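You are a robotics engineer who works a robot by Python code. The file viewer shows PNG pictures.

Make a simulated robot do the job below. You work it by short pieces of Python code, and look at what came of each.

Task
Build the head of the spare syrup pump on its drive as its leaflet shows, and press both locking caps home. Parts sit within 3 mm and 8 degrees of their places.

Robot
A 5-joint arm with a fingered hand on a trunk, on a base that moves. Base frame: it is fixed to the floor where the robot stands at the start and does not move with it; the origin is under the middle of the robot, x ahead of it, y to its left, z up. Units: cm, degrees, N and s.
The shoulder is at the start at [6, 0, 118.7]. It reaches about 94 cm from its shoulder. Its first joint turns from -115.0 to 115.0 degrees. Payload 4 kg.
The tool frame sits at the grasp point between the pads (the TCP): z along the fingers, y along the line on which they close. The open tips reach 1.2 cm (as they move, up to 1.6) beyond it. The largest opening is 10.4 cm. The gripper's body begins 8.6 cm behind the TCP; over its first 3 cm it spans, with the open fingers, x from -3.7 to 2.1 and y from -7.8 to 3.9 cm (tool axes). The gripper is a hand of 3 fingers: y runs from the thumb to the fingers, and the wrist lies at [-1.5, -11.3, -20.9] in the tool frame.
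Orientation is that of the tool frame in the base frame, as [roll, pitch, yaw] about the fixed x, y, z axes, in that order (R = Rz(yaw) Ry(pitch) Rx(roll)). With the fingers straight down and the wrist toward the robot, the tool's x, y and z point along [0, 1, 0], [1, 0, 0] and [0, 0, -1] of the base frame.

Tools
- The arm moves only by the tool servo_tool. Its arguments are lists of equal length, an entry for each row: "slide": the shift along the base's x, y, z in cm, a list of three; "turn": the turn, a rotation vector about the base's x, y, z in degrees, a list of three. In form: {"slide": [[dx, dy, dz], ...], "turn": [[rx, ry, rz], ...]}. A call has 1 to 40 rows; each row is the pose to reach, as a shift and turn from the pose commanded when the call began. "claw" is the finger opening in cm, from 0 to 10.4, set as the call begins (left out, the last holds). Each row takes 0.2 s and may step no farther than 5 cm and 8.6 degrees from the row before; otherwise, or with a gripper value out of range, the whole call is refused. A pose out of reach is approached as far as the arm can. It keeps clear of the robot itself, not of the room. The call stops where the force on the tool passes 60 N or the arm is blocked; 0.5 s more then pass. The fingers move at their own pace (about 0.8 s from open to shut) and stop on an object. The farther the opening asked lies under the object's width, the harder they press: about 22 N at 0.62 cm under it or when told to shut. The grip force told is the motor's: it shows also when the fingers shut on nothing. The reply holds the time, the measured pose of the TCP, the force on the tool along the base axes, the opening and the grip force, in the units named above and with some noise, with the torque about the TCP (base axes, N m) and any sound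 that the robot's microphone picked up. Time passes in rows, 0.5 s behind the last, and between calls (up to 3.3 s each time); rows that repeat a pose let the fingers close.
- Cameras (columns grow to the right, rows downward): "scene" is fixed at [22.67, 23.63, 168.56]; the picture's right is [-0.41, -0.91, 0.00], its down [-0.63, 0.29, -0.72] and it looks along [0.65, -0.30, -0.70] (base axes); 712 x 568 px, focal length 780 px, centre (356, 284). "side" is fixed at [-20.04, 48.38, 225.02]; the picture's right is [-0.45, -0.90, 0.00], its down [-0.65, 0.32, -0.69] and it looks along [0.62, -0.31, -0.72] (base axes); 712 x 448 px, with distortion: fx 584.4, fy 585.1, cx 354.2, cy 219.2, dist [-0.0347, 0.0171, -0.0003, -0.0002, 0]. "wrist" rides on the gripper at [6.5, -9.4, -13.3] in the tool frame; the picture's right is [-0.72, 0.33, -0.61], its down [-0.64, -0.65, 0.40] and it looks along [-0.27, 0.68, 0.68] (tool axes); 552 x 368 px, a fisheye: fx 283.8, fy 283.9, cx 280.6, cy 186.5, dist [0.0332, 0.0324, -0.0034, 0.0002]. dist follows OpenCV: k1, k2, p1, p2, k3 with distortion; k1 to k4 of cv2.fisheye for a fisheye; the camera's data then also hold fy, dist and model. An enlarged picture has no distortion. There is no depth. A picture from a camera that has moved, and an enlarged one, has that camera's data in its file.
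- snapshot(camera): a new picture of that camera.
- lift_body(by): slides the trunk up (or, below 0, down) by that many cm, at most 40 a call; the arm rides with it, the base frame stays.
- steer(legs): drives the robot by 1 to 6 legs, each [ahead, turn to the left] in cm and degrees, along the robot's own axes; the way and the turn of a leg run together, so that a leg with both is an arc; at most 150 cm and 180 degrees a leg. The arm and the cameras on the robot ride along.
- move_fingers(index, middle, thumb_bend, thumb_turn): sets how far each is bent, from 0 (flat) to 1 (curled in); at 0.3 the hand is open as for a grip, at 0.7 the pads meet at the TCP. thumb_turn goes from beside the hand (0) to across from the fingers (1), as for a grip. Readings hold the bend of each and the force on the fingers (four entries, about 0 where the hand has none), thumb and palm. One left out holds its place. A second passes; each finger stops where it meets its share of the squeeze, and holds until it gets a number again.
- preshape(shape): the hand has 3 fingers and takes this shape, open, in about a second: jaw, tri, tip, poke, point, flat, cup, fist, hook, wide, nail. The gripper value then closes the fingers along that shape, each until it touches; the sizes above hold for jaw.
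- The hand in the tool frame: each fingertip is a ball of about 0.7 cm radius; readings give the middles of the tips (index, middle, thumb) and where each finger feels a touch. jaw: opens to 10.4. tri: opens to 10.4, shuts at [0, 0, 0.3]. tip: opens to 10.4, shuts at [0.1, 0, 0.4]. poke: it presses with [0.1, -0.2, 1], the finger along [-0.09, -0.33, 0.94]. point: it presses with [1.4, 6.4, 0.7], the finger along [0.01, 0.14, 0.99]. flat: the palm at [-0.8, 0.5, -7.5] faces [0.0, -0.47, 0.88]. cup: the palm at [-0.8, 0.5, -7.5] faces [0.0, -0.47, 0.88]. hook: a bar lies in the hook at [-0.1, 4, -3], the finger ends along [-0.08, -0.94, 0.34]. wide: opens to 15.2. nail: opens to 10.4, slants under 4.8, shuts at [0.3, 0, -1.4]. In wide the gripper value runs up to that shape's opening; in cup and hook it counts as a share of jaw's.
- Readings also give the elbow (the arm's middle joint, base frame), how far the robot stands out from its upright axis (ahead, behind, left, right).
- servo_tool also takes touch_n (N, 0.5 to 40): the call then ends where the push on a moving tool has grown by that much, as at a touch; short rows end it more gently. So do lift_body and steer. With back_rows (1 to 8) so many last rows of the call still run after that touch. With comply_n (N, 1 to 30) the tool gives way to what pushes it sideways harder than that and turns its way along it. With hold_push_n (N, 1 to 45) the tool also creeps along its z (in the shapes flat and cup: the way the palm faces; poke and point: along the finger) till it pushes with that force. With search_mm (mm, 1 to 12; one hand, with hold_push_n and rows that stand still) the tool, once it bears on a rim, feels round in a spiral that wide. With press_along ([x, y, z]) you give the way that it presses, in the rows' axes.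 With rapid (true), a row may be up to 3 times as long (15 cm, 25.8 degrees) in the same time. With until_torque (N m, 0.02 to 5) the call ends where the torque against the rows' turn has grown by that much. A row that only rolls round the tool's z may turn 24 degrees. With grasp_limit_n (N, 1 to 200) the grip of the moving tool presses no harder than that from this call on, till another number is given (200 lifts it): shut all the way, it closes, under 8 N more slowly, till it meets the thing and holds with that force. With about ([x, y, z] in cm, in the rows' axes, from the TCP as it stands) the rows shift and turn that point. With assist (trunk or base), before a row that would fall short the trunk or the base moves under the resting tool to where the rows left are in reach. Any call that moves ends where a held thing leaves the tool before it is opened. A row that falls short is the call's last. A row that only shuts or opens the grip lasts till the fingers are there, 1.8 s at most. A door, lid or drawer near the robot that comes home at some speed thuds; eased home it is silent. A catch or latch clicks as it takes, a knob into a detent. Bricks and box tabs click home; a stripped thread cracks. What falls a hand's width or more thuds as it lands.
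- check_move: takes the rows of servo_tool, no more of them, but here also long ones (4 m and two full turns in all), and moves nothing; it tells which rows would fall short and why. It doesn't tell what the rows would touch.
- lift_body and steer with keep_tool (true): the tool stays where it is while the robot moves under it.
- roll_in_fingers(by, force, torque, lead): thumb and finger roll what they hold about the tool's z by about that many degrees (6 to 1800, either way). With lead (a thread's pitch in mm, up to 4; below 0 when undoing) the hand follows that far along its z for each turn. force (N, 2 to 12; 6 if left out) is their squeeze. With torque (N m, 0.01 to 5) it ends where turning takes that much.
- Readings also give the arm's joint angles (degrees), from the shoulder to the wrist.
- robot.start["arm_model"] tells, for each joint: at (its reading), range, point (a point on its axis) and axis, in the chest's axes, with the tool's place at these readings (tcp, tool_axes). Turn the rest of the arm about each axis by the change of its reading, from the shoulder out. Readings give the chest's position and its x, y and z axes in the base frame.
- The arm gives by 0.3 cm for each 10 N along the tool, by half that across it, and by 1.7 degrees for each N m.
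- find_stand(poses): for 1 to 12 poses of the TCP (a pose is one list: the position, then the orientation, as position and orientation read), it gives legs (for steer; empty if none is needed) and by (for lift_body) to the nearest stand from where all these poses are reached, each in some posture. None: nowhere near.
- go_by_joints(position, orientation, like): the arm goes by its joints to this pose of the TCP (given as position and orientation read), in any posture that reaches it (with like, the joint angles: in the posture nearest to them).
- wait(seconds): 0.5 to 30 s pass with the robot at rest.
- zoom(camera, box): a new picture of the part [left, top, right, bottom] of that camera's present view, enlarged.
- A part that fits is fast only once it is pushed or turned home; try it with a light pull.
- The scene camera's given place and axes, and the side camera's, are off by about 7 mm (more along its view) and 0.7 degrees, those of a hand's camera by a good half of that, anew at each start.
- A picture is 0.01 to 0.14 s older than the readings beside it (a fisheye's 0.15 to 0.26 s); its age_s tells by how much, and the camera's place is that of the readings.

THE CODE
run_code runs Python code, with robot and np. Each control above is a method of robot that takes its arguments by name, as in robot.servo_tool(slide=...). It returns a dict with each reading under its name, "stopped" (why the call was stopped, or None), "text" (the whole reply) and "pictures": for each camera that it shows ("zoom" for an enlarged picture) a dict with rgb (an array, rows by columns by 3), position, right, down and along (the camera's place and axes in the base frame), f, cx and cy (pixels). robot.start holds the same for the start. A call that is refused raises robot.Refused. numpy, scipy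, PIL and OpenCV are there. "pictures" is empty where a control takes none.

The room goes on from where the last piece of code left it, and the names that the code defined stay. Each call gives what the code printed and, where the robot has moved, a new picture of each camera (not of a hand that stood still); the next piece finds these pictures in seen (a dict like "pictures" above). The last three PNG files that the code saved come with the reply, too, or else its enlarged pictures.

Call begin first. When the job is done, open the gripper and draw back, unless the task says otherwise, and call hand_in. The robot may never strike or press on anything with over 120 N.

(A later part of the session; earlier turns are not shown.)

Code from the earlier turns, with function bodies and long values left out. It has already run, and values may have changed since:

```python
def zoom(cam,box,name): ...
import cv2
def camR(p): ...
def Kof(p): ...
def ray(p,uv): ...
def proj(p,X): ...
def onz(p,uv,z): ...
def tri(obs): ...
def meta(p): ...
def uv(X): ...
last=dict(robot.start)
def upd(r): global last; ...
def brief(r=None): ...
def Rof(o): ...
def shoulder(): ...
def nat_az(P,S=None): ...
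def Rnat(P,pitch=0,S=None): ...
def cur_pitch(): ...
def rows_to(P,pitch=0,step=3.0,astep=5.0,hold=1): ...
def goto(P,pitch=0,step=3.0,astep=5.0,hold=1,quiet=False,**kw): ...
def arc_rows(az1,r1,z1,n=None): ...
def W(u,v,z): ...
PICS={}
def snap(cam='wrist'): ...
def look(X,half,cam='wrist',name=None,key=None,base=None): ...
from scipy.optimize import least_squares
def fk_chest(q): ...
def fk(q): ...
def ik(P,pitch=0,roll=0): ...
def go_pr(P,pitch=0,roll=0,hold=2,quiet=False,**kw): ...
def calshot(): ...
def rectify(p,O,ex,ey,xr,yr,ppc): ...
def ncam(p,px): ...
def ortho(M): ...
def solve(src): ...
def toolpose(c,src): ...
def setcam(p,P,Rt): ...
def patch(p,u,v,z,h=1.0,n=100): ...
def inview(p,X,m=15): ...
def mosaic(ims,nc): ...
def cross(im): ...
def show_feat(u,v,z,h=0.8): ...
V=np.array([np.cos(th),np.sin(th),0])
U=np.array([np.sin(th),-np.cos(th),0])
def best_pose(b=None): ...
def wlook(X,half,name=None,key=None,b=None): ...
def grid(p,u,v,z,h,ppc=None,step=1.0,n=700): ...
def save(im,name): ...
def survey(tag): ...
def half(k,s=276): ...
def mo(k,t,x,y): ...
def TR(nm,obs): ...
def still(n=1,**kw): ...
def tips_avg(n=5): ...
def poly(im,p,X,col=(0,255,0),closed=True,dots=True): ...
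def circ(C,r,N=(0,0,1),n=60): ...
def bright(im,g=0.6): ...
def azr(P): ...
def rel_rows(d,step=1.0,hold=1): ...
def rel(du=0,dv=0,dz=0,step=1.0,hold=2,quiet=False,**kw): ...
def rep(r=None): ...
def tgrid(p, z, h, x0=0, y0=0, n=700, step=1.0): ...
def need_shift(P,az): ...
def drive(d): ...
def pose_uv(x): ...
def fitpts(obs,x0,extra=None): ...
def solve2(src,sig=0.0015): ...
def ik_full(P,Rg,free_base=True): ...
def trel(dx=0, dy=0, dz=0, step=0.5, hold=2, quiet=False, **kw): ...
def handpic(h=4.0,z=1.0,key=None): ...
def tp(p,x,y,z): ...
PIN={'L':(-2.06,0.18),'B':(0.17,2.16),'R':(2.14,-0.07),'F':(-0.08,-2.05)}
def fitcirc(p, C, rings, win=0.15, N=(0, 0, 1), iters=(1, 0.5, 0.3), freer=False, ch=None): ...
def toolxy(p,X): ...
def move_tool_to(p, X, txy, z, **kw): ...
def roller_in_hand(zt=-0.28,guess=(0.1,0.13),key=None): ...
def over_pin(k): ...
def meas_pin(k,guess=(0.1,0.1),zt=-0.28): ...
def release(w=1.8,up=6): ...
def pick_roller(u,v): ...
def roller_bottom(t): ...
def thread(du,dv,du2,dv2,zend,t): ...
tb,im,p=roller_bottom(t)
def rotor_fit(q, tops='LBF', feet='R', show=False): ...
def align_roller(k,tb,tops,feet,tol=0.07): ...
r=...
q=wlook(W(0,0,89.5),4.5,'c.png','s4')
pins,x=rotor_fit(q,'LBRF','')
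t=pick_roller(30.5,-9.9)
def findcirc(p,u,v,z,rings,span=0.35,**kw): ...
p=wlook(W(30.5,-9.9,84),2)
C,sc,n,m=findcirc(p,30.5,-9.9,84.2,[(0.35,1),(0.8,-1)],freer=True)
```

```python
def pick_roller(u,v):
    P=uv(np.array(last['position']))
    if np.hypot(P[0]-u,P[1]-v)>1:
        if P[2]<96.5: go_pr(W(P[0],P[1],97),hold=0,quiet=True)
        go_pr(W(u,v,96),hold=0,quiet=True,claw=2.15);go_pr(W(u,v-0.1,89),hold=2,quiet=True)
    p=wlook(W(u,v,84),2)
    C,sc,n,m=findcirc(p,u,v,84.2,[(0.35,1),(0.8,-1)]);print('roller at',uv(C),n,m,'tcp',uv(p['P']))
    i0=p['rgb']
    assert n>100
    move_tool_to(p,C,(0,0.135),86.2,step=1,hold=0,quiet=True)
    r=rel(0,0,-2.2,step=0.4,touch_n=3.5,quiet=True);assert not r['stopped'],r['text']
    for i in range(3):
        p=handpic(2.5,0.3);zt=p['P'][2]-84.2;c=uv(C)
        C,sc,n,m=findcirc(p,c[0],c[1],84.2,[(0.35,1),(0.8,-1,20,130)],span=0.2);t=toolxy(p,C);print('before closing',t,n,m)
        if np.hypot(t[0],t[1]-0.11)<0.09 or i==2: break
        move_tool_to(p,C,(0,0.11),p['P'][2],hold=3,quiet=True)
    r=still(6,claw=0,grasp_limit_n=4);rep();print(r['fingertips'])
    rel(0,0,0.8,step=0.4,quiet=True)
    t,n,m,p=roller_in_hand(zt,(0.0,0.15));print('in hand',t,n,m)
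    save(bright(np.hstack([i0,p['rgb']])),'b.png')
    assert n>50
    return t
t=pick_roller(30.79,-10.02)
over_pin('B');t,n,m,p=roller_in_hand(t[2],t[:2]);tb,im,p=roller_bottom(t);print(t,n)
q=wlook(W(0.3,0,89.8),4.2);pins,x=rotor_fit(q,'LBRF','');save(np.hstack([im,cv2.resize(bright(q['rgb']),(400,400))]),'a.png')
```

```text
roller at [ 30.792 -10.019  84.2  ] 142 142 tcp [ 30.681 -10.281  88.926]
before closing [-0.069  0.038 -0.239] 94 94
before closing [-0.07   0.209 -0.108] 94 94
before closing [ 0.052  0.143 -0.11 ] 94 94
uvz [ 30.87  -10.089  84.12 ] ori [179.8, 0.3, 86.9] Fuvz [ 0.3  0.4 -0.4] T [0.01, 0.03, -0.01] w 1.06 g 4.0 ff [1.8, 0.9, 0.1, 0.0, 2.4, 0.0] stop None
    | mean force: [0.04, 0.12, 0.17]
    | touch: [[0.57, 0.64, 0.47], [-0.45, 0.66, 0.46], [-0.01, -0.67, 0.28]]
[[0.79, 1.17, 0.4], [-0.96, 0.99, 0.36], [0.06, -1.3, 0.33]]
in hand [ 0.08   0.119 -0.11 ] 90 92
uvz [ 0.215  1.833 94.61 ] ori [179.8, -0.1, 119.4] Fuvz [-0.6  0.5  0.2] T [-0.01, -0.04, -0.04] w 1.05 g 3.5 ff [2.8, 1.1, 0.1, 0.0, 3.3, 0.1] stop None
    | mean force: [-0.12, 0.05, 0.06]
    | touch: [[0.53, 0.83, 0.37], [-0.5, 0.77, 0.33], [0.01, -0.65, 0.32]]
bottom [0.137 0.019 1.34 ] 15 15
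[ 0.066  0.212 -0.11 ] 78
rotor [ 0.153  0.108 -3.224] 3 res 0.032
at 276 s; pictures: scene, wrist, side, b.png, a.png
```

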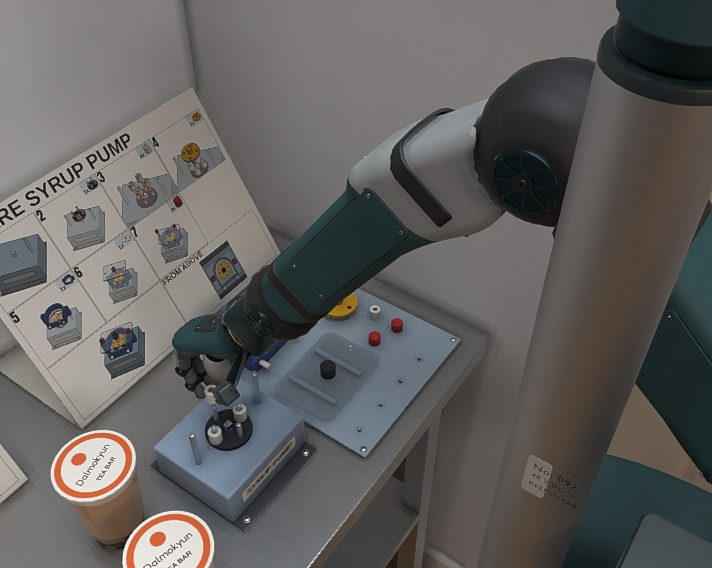

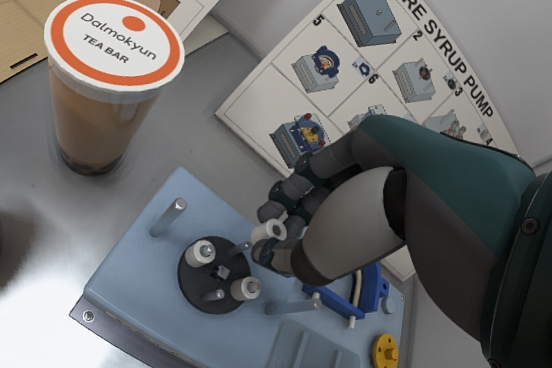

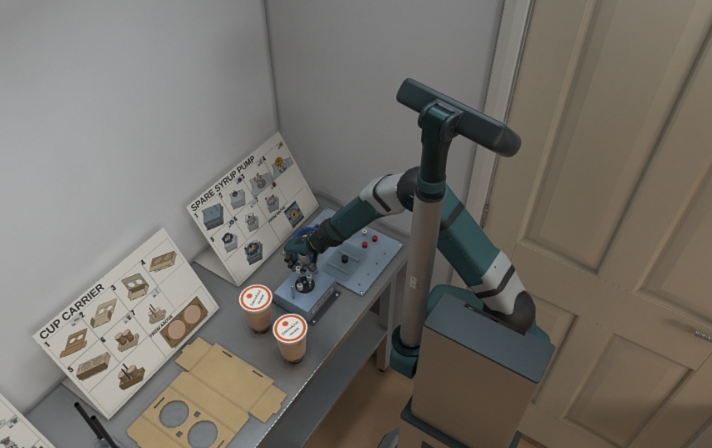

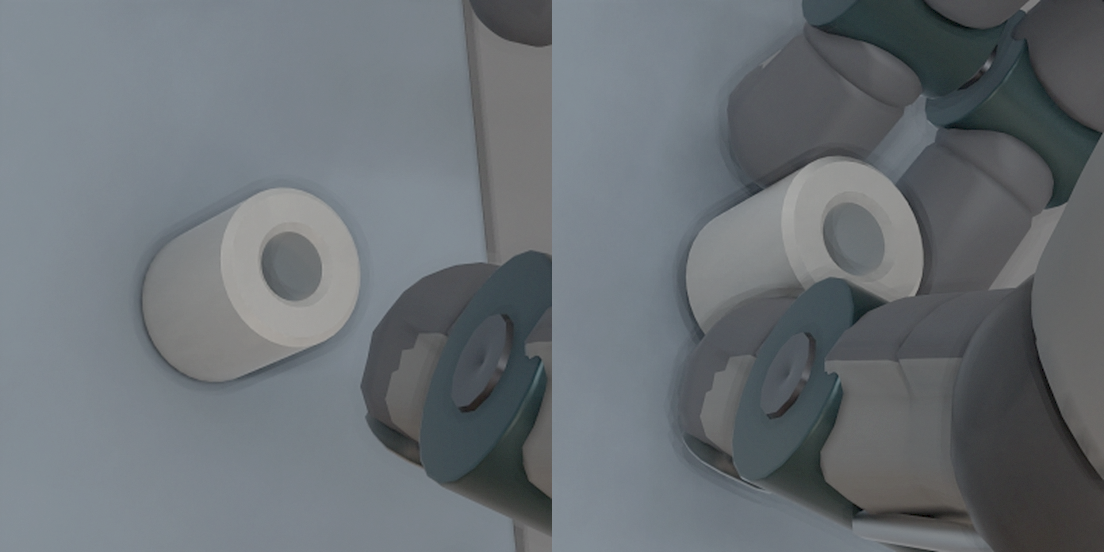

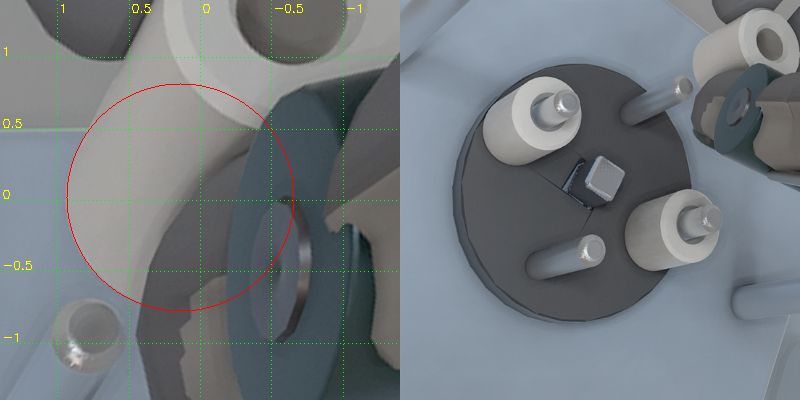

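```python
def roller_bottom(t):
    p=handpic(2.5,0.3);X=p['P']+p['Rt']@np.array([t[0]*0.7,t[1]-0.05,t[2]+1.58])
    C,sc,n,m=fitcirc(p,X,[(0.8,0,150,225)],win=0.2,N=-p['Rt'][:,2],iters=(1,0.6,0.3,0.2))
    tb=toolxy(p,C);b=tgrid(p,tb[2],1.4,n=400,step=0.5);s=400/2.8;cv2.circle(b,(int((1.4-tb[0])*s),int((1.4-tb[1])*s)),int(0.8*s),(255,0,0),1)
    print('bottom',tb,n,m);return tb,b,p
def place_roller(k,t,tops,feet,zend):
    tb,im,p=roller_bottom(t);B=uv(p['P']+p['Rt']@tb)
    rel(PIN[k][0]-B[0],PIN[k][1]-B[1],91.65-B[2],step=0.5,hold=3,quiet=True)
    t,n,m,p=roller_in_hand(t[2],t[:2]);tb,im,p=roller_bottom(t);print('top',t)
    if not align_roller(k,tb,tops,feet): print('not aligned');return
    r=rel(0,0,-1.0,step=0.12,touch_n=3.5)
    t1,n,m,p=roller_in_hand(t[2],t[:2]);print(t1,n,m,uv(p['P']));i0=p['rgb']
    if not r['stopped'] and n>50 and np.hypot(*(t1-t)[:2])<0.15:
        d=p['Rt']@np.array([tb[0]-t[0],tb[1]-t[1],0])*0.5
        r=rel(d@U,d@V,zend-p['P'][2],step=0.2,touch_n=4)
    p=handpic(2.5,0.3);print(uv(p['P']));save(bright(np.hstack([i0,p['rgb']])),'a.png')
place_roller('B',t,'LRF','B',90.95)
```

```text
bottom [0.089 0.106 1.47 ] 15 15
bottom [0.088 0.107 1.47 ] 15 15
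top [ 0.066  0.213 -0.11 ]
rotor [ 0.079  0.032 -3.312] 4 res 0.034
  err [ 0.1   -0.218] bottom z 91.64
rotor [ 0.069  0.11  -3.219] 3 res 0.03
  err [0.001 0.074] bottom z 91.69
rotor [ 0.076  0.099 -3.288] 3 res 0.031
  err [0.005 0.066] bottom z 91.69
uvz [ 0.295  2.11  92.12 ] ori [179.8, -0.1, 119.4] Fuvz [-0.3 -2.   0.3] T [-0.01, 0.02, 0.02] w 0.97 g 4.0 ff [2.8, 1.1, 0.0, 0.0, 3.7, 0.0] stop None
    | mean force: [-0.34, -0.39, 0.28]
    | touch: [[0.62, 0.72, 0.44], [-0.37, 0.73, 0.37], [0.09, -0.65, 0.29]]
[ 0.057  0.143 -0.11 ] 73 91 [ 0.276  2.158 92.145]
uvz [ 0.369  2.137 90.88 ] ori [179.8, -0.1, 119.4] Fuvz [ 0.1 -0.3 -0.1] T [0.02, -0.01, -0.01] w 0.98 g 3.9 ff [2.7, 1.2, 0.0, 0.0, 3.6, 0.0] stop None
    | mean force: [-0.81, -0.29, -0.16]
    | touch: [[0.55, 0.7, 0.34], [-0.44, 0.7, 0.36], [-0.01, -0.66, 0.29]]
[ 0.358  2.159 90.951]
at 284 s; pictures: scene, wrist, side, a.png
```

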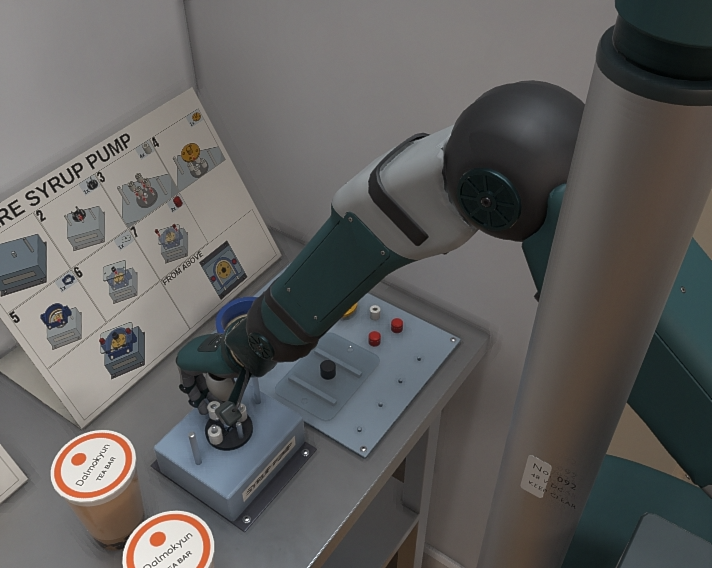

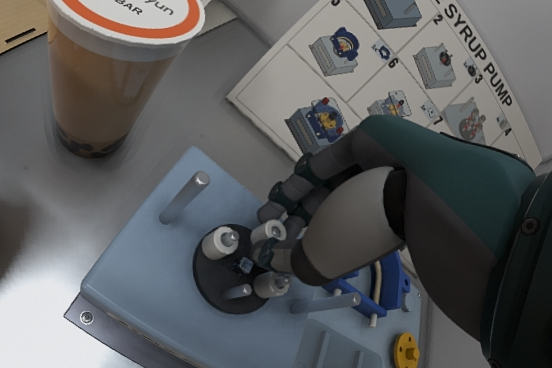

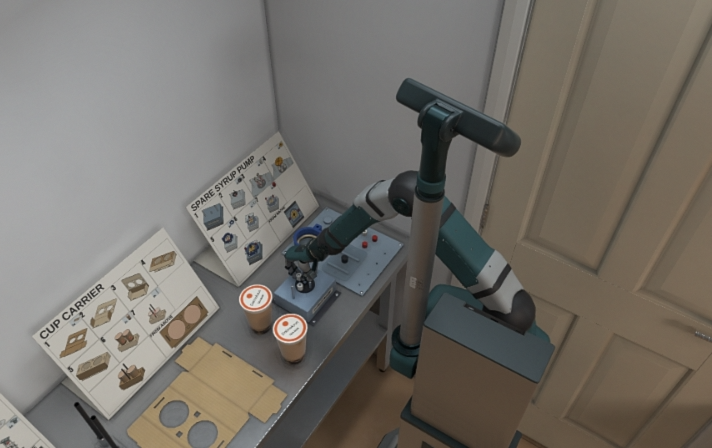

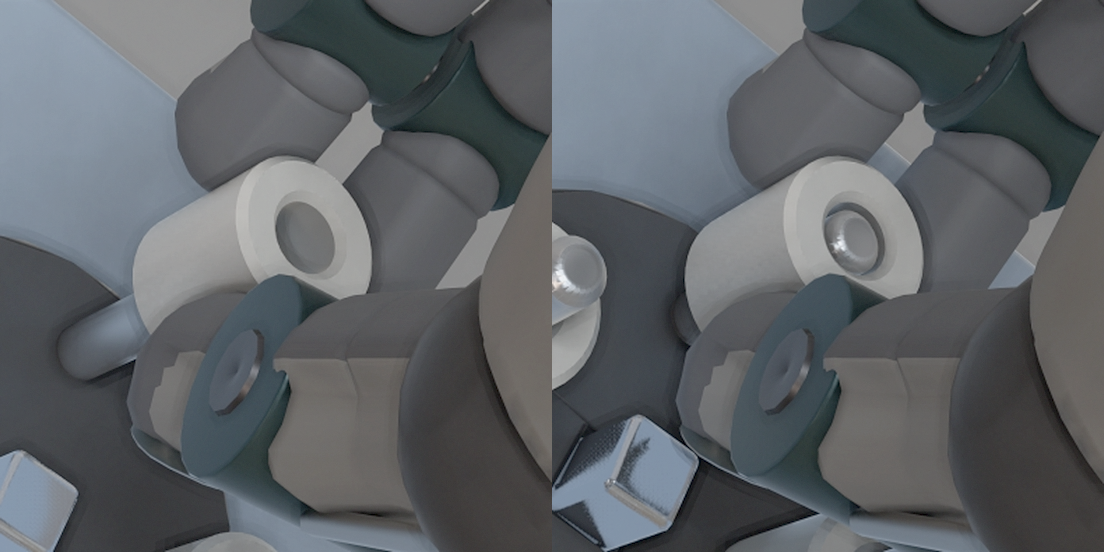

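```python
release(1.9)
q=wlook(W(0,0,89.5),4.5,'c.png','s5');pins,x=rotor_fit(q,'LBRF','');PIN.update({k:tuple(v) for k,v in pins.items()})
t=pick_roller(30.7,-1.13)
over_pin('F');t,n,m,p=roller_in_hand(t[2],t[:2]);tb,im,p=roller_bottom(t);print(t,n)
q=wlook(W(0.3,0,89.8),4.2);save(np.hstack([im,cv2.resize(bright(q['rgb']),(400,400))]),'a.png');pins,x=rotor_fit(q,'LF','F')
```

```text
uvz [ 0.085  1.966 97.11 ] ori [179.8, -0.1, 119.4] Fuvz [-0.2  0.6  0.1] T [0.0, -0.01, -0.01] w 1.86 g 0.0 ff [0.0, 0.0, 0.0, 0.1, 0.1, 0.0] stop None
    | mean force: [-0.39, -0.3, 0.43]
rotor [ 0.088  0.119 -3.483] 3 res 0.029
roller at [30.81  -1.176 84.2  ] 141 143 tcp [30.779 -1.227 89.019]
before closing [-0.1    0.326 -0.3  ] 94 94
before closing [-0.044  0.146 -0.363] 94 94
uvz [30.724 -1.069 83.83 ] ori [-180.0, 0.0, 91.0] Fuvz [0.9 0.2 1.1] T [0.0, 0.02, -0.01] w 0.71 g 3.5 ff [3.1, 2.0, 0.0, 0.0, 4.2, 0.0] stop None
    | mean force: [-0.09, 0.3, 1.49]
    | touch: [[0.52, 0.66, 0.6], [-0.43, 0.78, 0.42], [-0.04, -0.9, 0.51]]
[[0.89, 0.95, 0.38], [-0.88, 1.13, 0.43], [-0.01, -1.28, 0.37]]
in hand [-0.166  0.092 -0.363] 86 86
uvz [ 0.265 -2.149 94.77 ] ori [179.9, 0.0, 119.6] Fuvz [-0.1 -0.   0.1] T [0.0, -0.02, 0.04] w 0.6 g 3.8 ff [2.1, 2.3, 0.0, 0.1, 3.3, 0.1] stop None
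    | mean force: [0.16, 0.11, -0.02]
    | touch: [[0.49, 0.6, 0.54], [-0.54, 0.68, 0.44], [-0.09, -0.7, 0.29]]
bottom [-0.1    0.015  1.217] 15 15
[-0.096  0.095 -0.363] 88
rotor [ 0.152  0.143 -3.185] 3 res 0.016
at 304 s; pictures: scene, wrist, side, c.png, b.png, a.png
```

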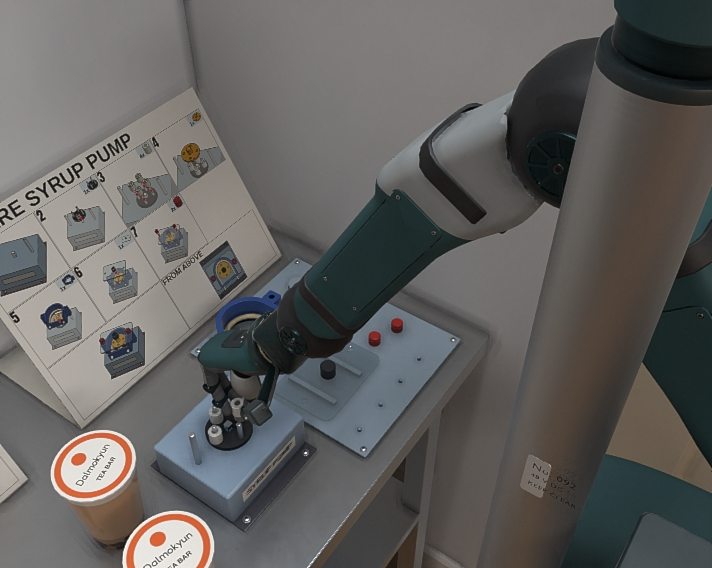

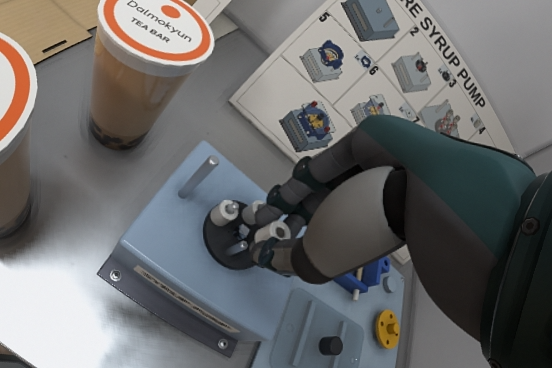

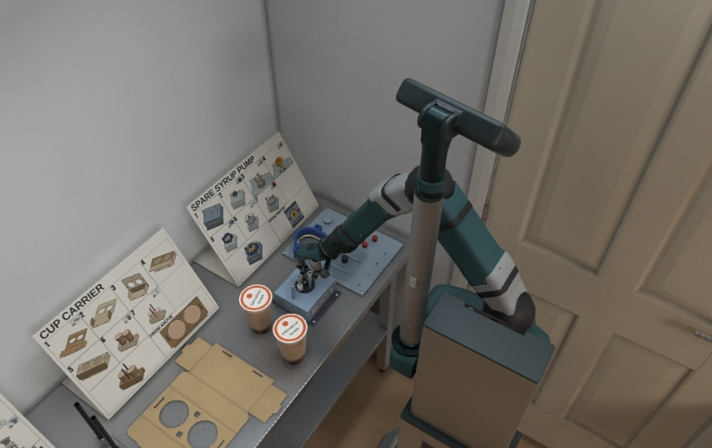

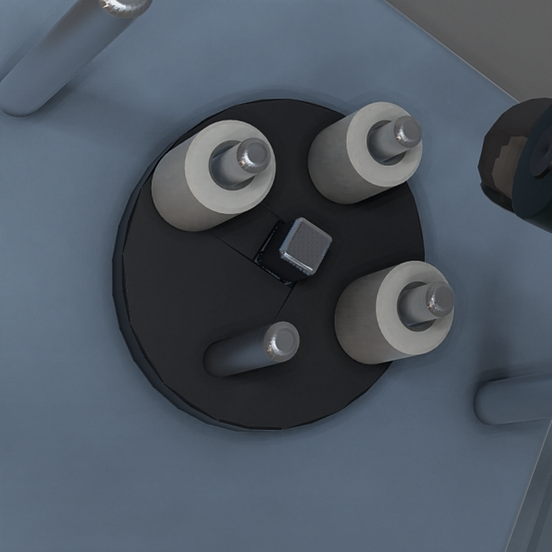

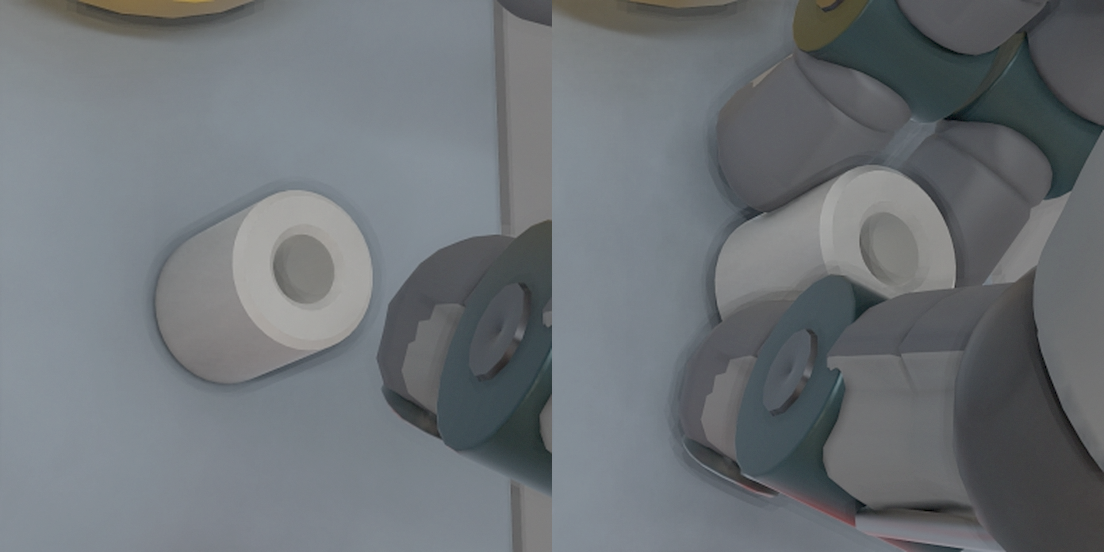

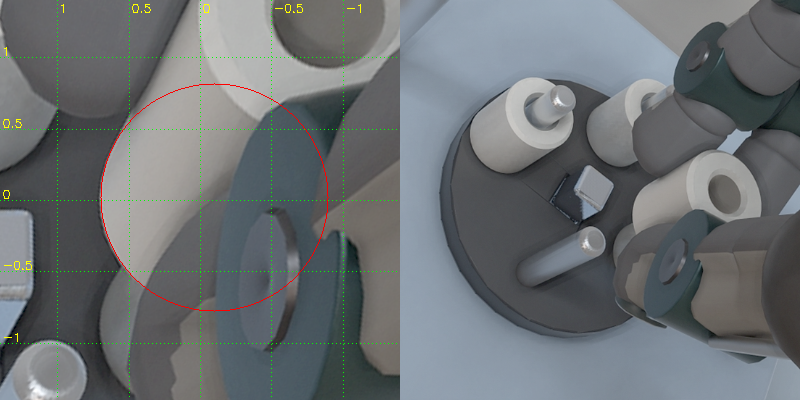

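```python
place_roller('F',t,'L','F',91.25)
```

```text
bottom [-0.101  0.015  1.217] 15 15
bottom [-0.099  0.017  1.217] 14 14
top [-0.097  0.096 -0.363]
rotor [ 0.112  0.11  -2.634] 2 res 0.003
  err [ 0.094 -0.049] bottom z 91.71
rotor [ 0.109  0.143 -2.692] 2 res 0.006
  err [-0.031 -0.016] bottom z 91.65
uvz [-0.016 -1.917 92.4  ] ori [179.8, -0.1, 119.7] Fuvz [-0.3 -0.4  1.3] T [0.0, -0.01, 0.02] w 0.6 g 4.6 ff [2.2, 2.4, 0.0, 0.1, 4.4, 0.0] stop stopped in row 7: the force on the tool changed by as much as was asked; the commanded pose now lies on the row's line, as far along as the tool got
    | touch: [[0.47, 0.58, 0.37], [-0.53, 0.69, 0.4], [-0.11, -0.71, 0.47]]
    | stopped in row 7: the force on the tool changed by as much as was asked; the commanded pose now lies on the row's line, as far along as the tool got
[-0.172  0.187 -0.363] 51 75 [-0.056 -1.914 92.343]
[-0.056 -1.914 92.343]
at 308 s; pictures: scene, wrist, side, a.png
```

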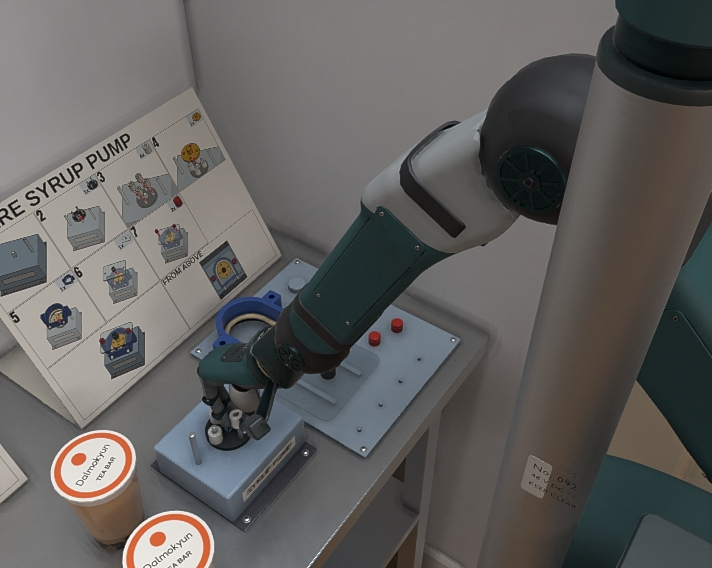

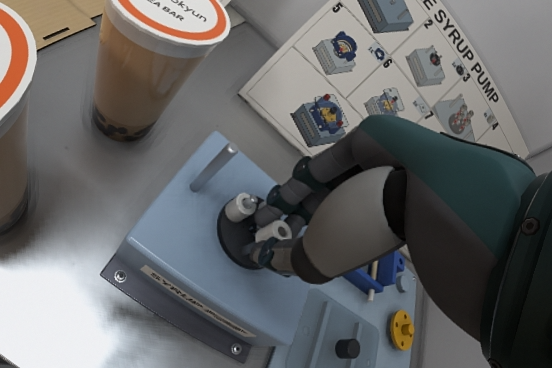

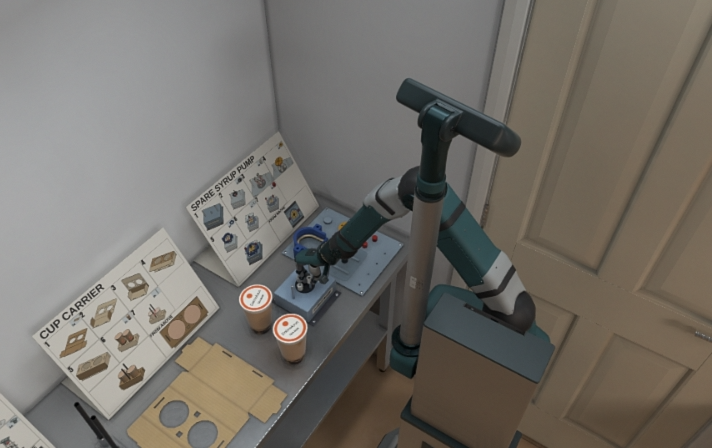

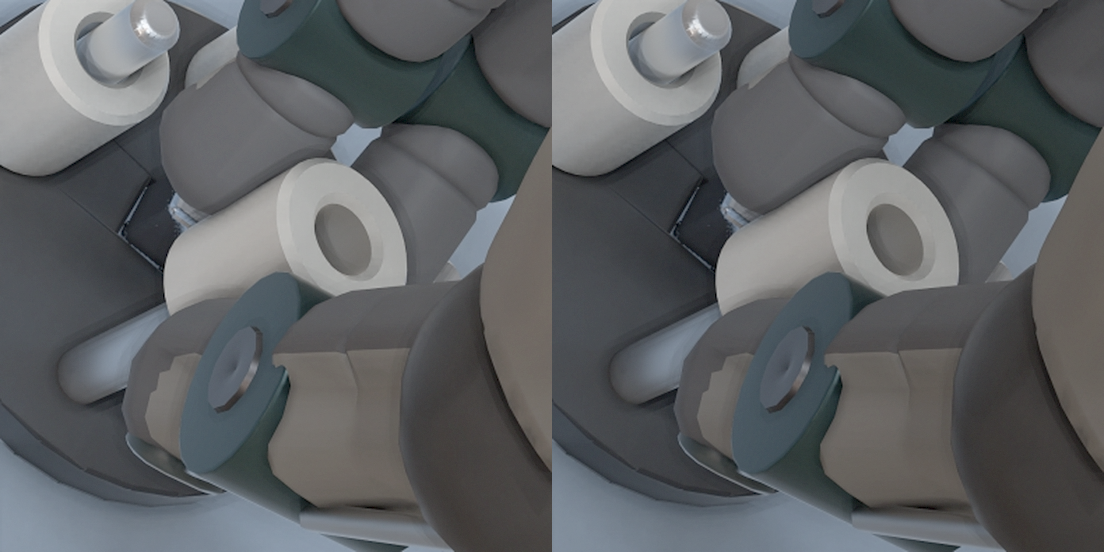

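```python
t1,n,m,p=roller_in_hand(t[2],(-0.17,0.19));print(t1,n,m);tb,im,p=roller_bottom(t1)
q=wlook(W(0,-1,89.8),3.2);pins,x=rotor_fit(q,'L','F');print(pins['F'],uv(q['P']+q['Rt']@tb))
g=bright(grid(q,0,-2,91.15,2,n=600,step=0.5))
for X,c in((circ(W(*pins['F'],91.12),0.29),(255,0,0)),(circ(W(*pins['F'],88.5),0.29),(255,0,0)),(circ(W(*pins['F'],90),0.29),(255,0,0)),(circ(q['P']+q['Rt']@tb,0.8),(0,0,255))):
    for y in X:
        y=uv(onz(q,proj(q,y),91.15));cv2.circle(g,(int((y[0]+2)*150),int((0-y[1])*150)),1,c,-1)
save(g,'a.png');z=look(W(0,-2,91),3,cam='scene',name='b.png');look(W(0,-2,91),5,cam='side',name='c.png')
```

```text
[-0.172  0.188 -0.363] 51 75
bottom [-0.123  0.046  1.217] 14 14
rotor [ 0.142  0.069 -2.745] 2 res 0.003
[ 0.041 -2.029] [ 0.065 -1.864 91.125]
at 308 s; pictures: a.png, b.png, c.png
```

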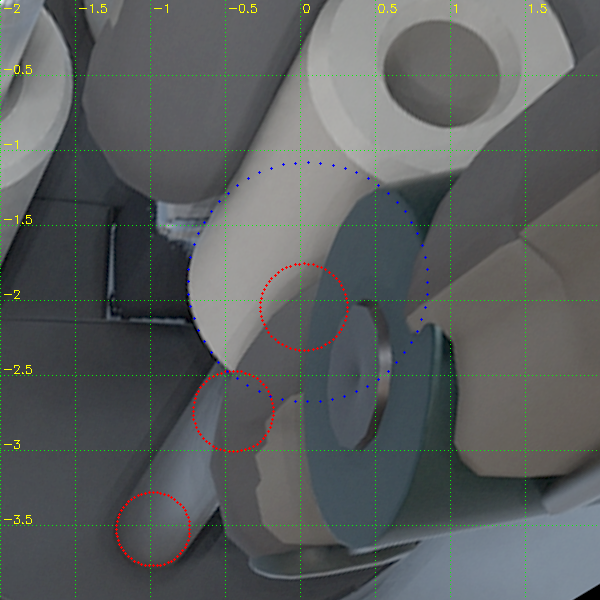

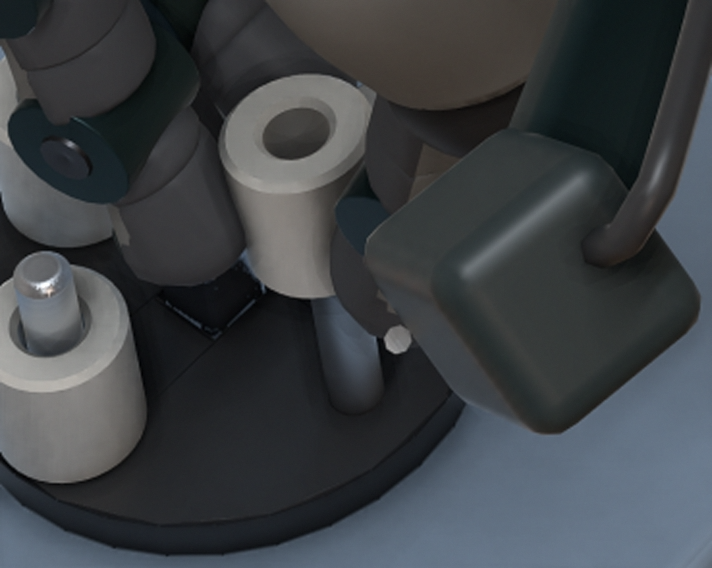

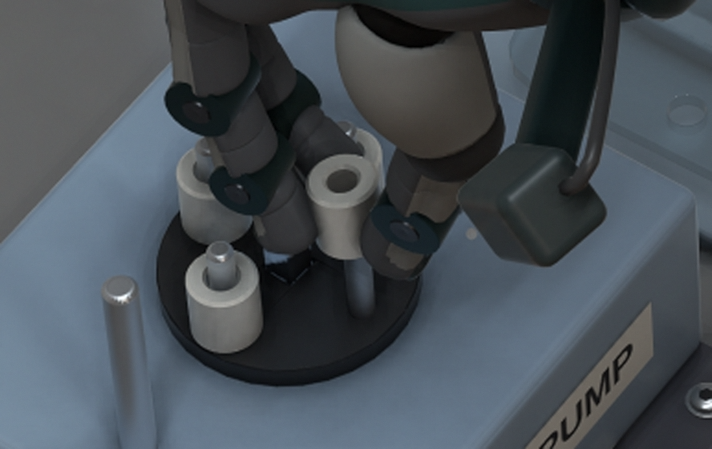

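```python
rel(0,0,0.25,hold=0,quiet=True);rel(-0.02,-0.2,0,hold=3)
t,n,m,p=roller_in_hand(t[2],(-0.15,0.15));print(t,n,m);tb,im,p=roller_bottom(t)
q=wlook(W(0,-1,89.8),3.2);pins,x=rotor_fit(q,'L','F');e=pins['F']-uv(q['P']+q['Rt']@tb)[:2];print(e)
look(W(0,-2,91),3,cam='scene',name='b.png')
if np.hypot(*e)<0.12:
    r=rel(0,0,-0.7,step=0.1,touch_n=3.5)
    t1,n,m,p=roller_in_hand(t[2],t[:2]);print(t1,n,m,uv(p['P']));save(bright(p['rgb']),'a.png')
```

```text
uvz [-0.223 -2.074 92.33 ] ori [179.8, -0.1, 119.8] Fuvz [ 0.2  0.3 -0.1] T [0.0, 0.04, 0.03] w 0.6 g 2.6 ff [2.3, 2.4, 0.0, 0.0, 3.4, 0.0] stop None
    | mean force: [0.0, -0.07, -0.36]
    | touch: [[0.52, 0.66, 0.44], [-0.5, 0.68, 0.44], [-0.12, -0.78, 0.41]]
[-0.142  0.152 -0.363] 66 94
bottom [-0.13   0.025  1.217] 14 14
rotor [ 0.093  0.08  -2.549] 2 res 0.001
[0.055 0.061]
uvz [-0.103 -2.167 91.8  ] ori [179.9, -0.2, 119.8] Fuvz [0.6 1.6 0.2] T [-0.03, -0.03, -0.02] w 0.6 g 2.6 ff [2.7, 2.8, 0.1, 0.0, 2.9, 0.0] stop None
    | mean force: [0.83, 0.66, 0.24]
    | touch: [[0.48, 0.58, 0.43], [-0.59, 0.76, 0.46], [-0.07, -0.72, 0.31]]
[-0.145  0.16  -0.363] 92 94 [-0.167 -2.21  91.86 ]
at 312 s; pictures: scene, wrist, side, b.png, a.png
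```

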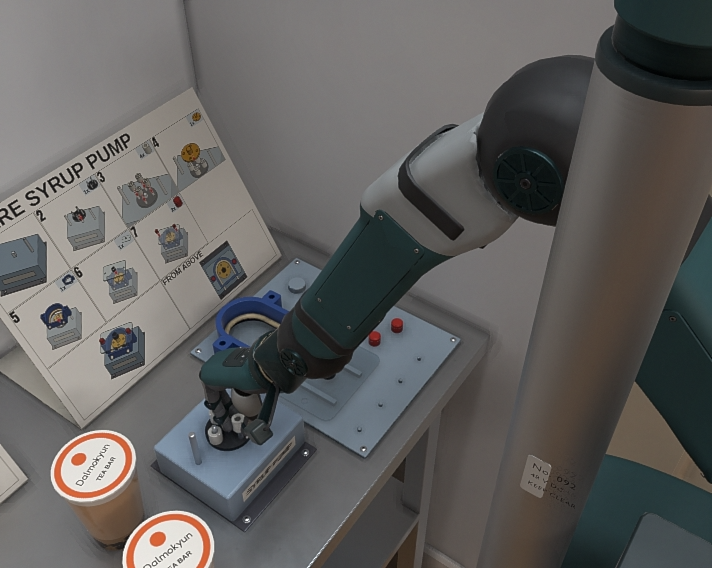

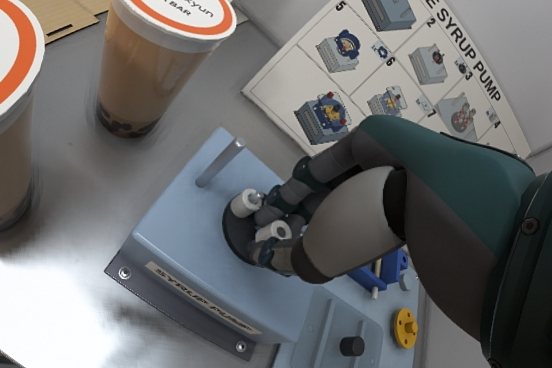

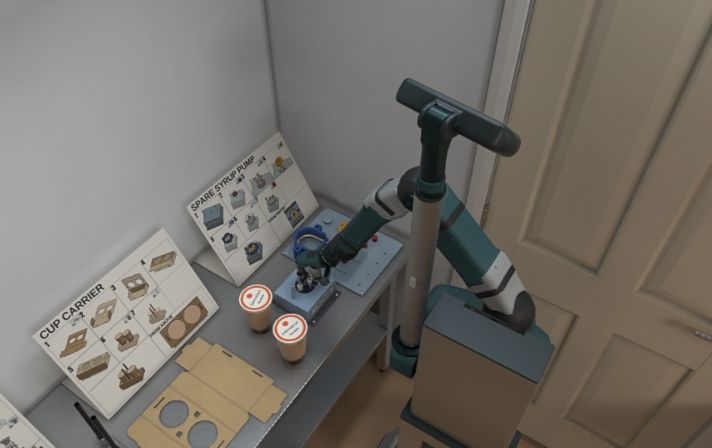

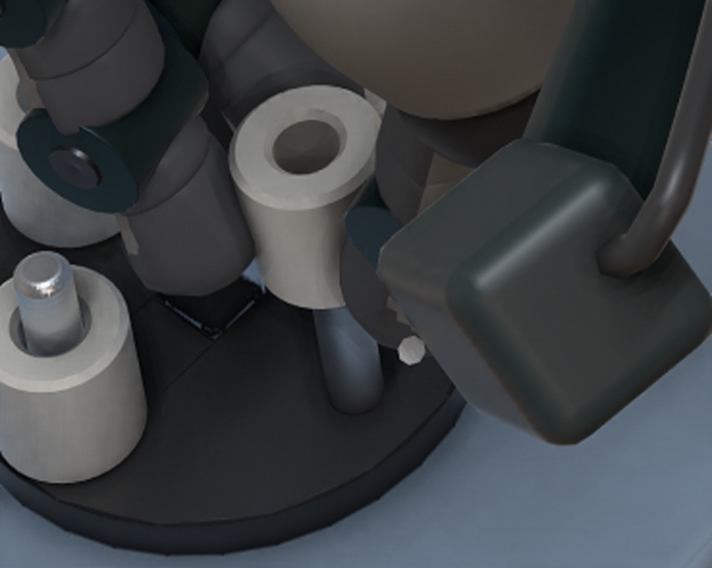

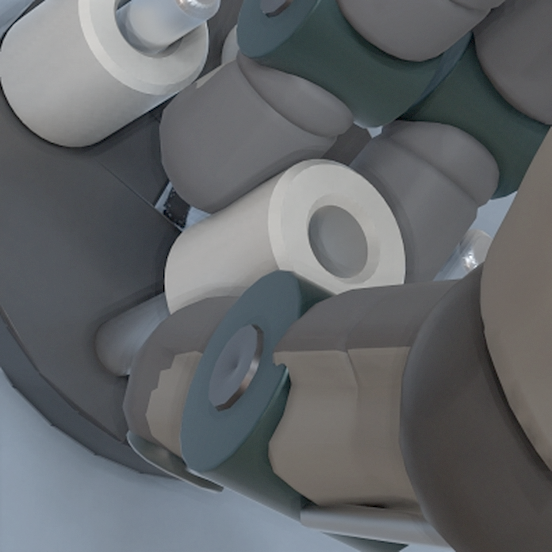

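```python
r=rel(0.04,0,-0.6,step=0.15,touch_n=4)
release(1.8)
go_pr(W(2,1,98),hold=3,quiet=True)
q=wlook(W(0,0,89.5),4.5,'a.png','s6');pins,x=rotor_fit(q,'LBRF','');PIN.update({k:tuple(v) for k,v in pins.items()})
for k in 'LBRF':
    C,sc,n,m=findcirc(q,*PIN[k],90.15,[(0.8,-1,-30,150)],span=0.15);print(k,uv(C)[:2]-PIN[k],n,m)
look(W(0,0,90),5,cam='scene',name='b.png')
```

```text
uvz [-0.146 -2.281 91.3  ] ori [179.9, -0.2, 119.8] Fuvz [-0.6  1.8 -0.5] T [0.0, 0.0, -0.02] w 0.6 g 2.9 ff [2.7, 2.9, 0.1, 0.0, 2.9, 0.1] stop None
    | mean force: [0.84, 1.01, 0.46]
    | touch: [[0.53, 0.62, 0.52], [-0.47, 0.76, 0.39], [-0.11, -0.69, 0.35]]
uvz [-0.024 -2.109 97.24 ] ori [179.9, -0.2, 119.8] Fuvz [ 0.6  0.  -0.7] T [0.01, 0.02, 0.0] w 1.64 g 0.1 ff [0.0, 0.0, 0.0, 0.1, 0.0, 0.0] stop None
    | mean force: [-0.42, 0.0, 0.23]
rotor [ 0.079  0.016 -1.543] 2 res 0.0
L [-0.032  0.079] 36 36
B [0.026 0.023] 30 30
R [0.033 0.022] 35 36
F [ 0.032 -0.   ] 36 36
at 318 s; pictures: scene, wrist, side, a.png, b.png
```

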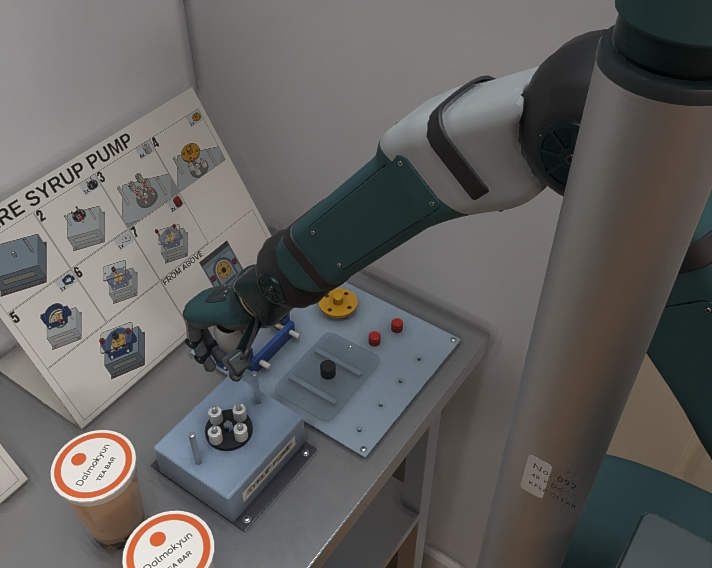

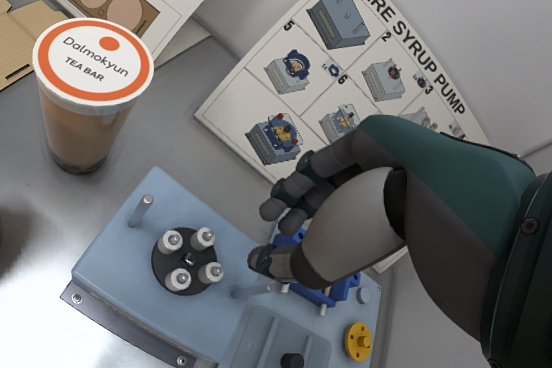

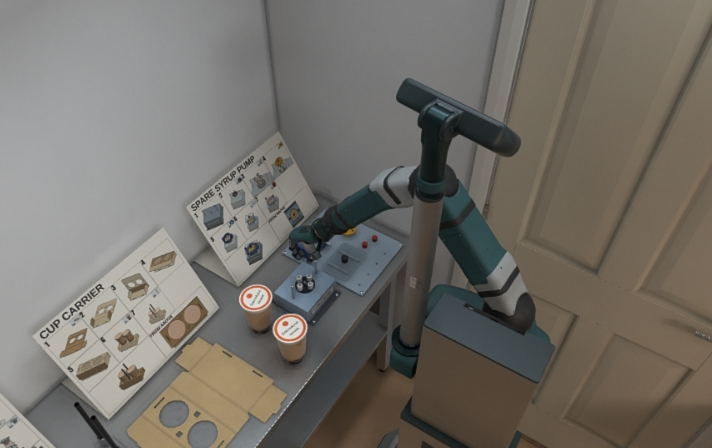

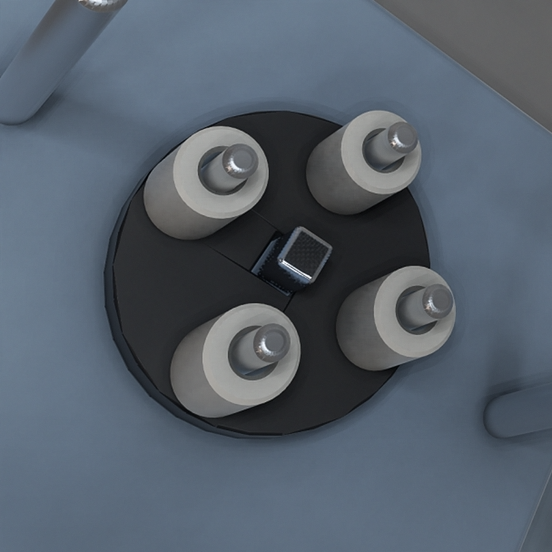

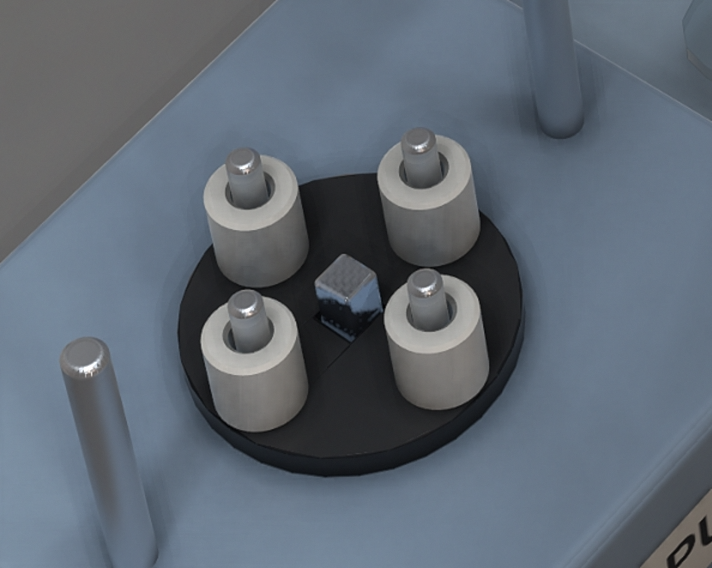

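```python
go_pr(W(12,0,99),hold=0,quiet=True);drive(7)
upd(robot.preshape(shape='tip'))
go_pr(W(29,4.4,96),hold=3,quiet=True,claw=2.6);pa=wlook(W(29,4.45,84.5),4,None,'y5')
go_pr(W(29,4.4,90.5),hold=3,quiet=True);pb=wlook(W(29,4.45,84.5),4,None,'y6')
def plate_fit(p,c,z,yaw=0,which='LBRF',r=0.35,R0=2.1,N=(0,0,1),sg=0):
    ang={'R':0,'B':90,'L':180,'F':270};pts=[]
    f=lambda x,a: x[:2]+x[3]*np.array([np.cos(np.radians(a+x[2])),np.sin(np.radians(a+x[2]))])
    for k in which:
        g=f(np.array([c[0],c[1],yaw,R0]),ang[k]);C,sc,n,m=findcirc(p,g[0],g[1],z,[(r,sg)],span=0.15,freer=True);print(' ',k,uv(C),round(sc,3),n,m)
        if n>=35: pts.append((ang[k],uv(C)[:2]))
    s=least_squares(lambda x:np.concatenate([f(x,a)-c_ for a,c_ in pts]),[c[0],c[1],yaw,R0]);print('plate',s.x,np.abs(s.fun).max());return s.x
for p in(pa,pb): plate_fit(p,(29,4.45),84.05,which='LBF')
save(np.hstack([grid(pa,29,4.45,84.05,3.3,n=600),grid(pb,29,4.45,84.05,3.3,n=600)]),'a.png')
save(np.hstack([grid(p_,29,4.45,85.6,1.2,n=400,step=0.5) for p_ in(pa,pb,PICS['yel1'])]),'b.png');print(azr(W(29,4.45,0)))
```

```text
uvz [18.779  0.018 99.05 ] ori [-179.8, -0.2, 107.9] Fuvz [-0.3 -0.5 -0.5] T [0.0, -0.02, 0.05] w 1.64 g 0.1 ff [0.0, 0.1, 0.1, 0.0, 0.0, 0.0] stop None
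base [31.77, -16.19, -59.4] shoulder [  8.264 -57.103 118.57 ]
  L [26.934  4.485 84.05 ] 1.043 72 72
  B [29.026  6.576 84.05 ] 1.039 72 72
  F [29.024  2.39  84.05 ] 1.04 71 71
plate [29.025  4.483 -0.032  2.093] 0.0010836077811084976
  L [26.906  4.522 84.05 ] 1.041 72 72
  B [29.    6.61 84.05] 1.037 72 72
  F [28.993  2.425 84.05 ] 1.04 72 72
plate [28.997  4.518 -0.104  2.092] 0.000970325351445922
19.939292070860937
at 327 s; pictures: scene, wrist, side, a.png, b.png
```

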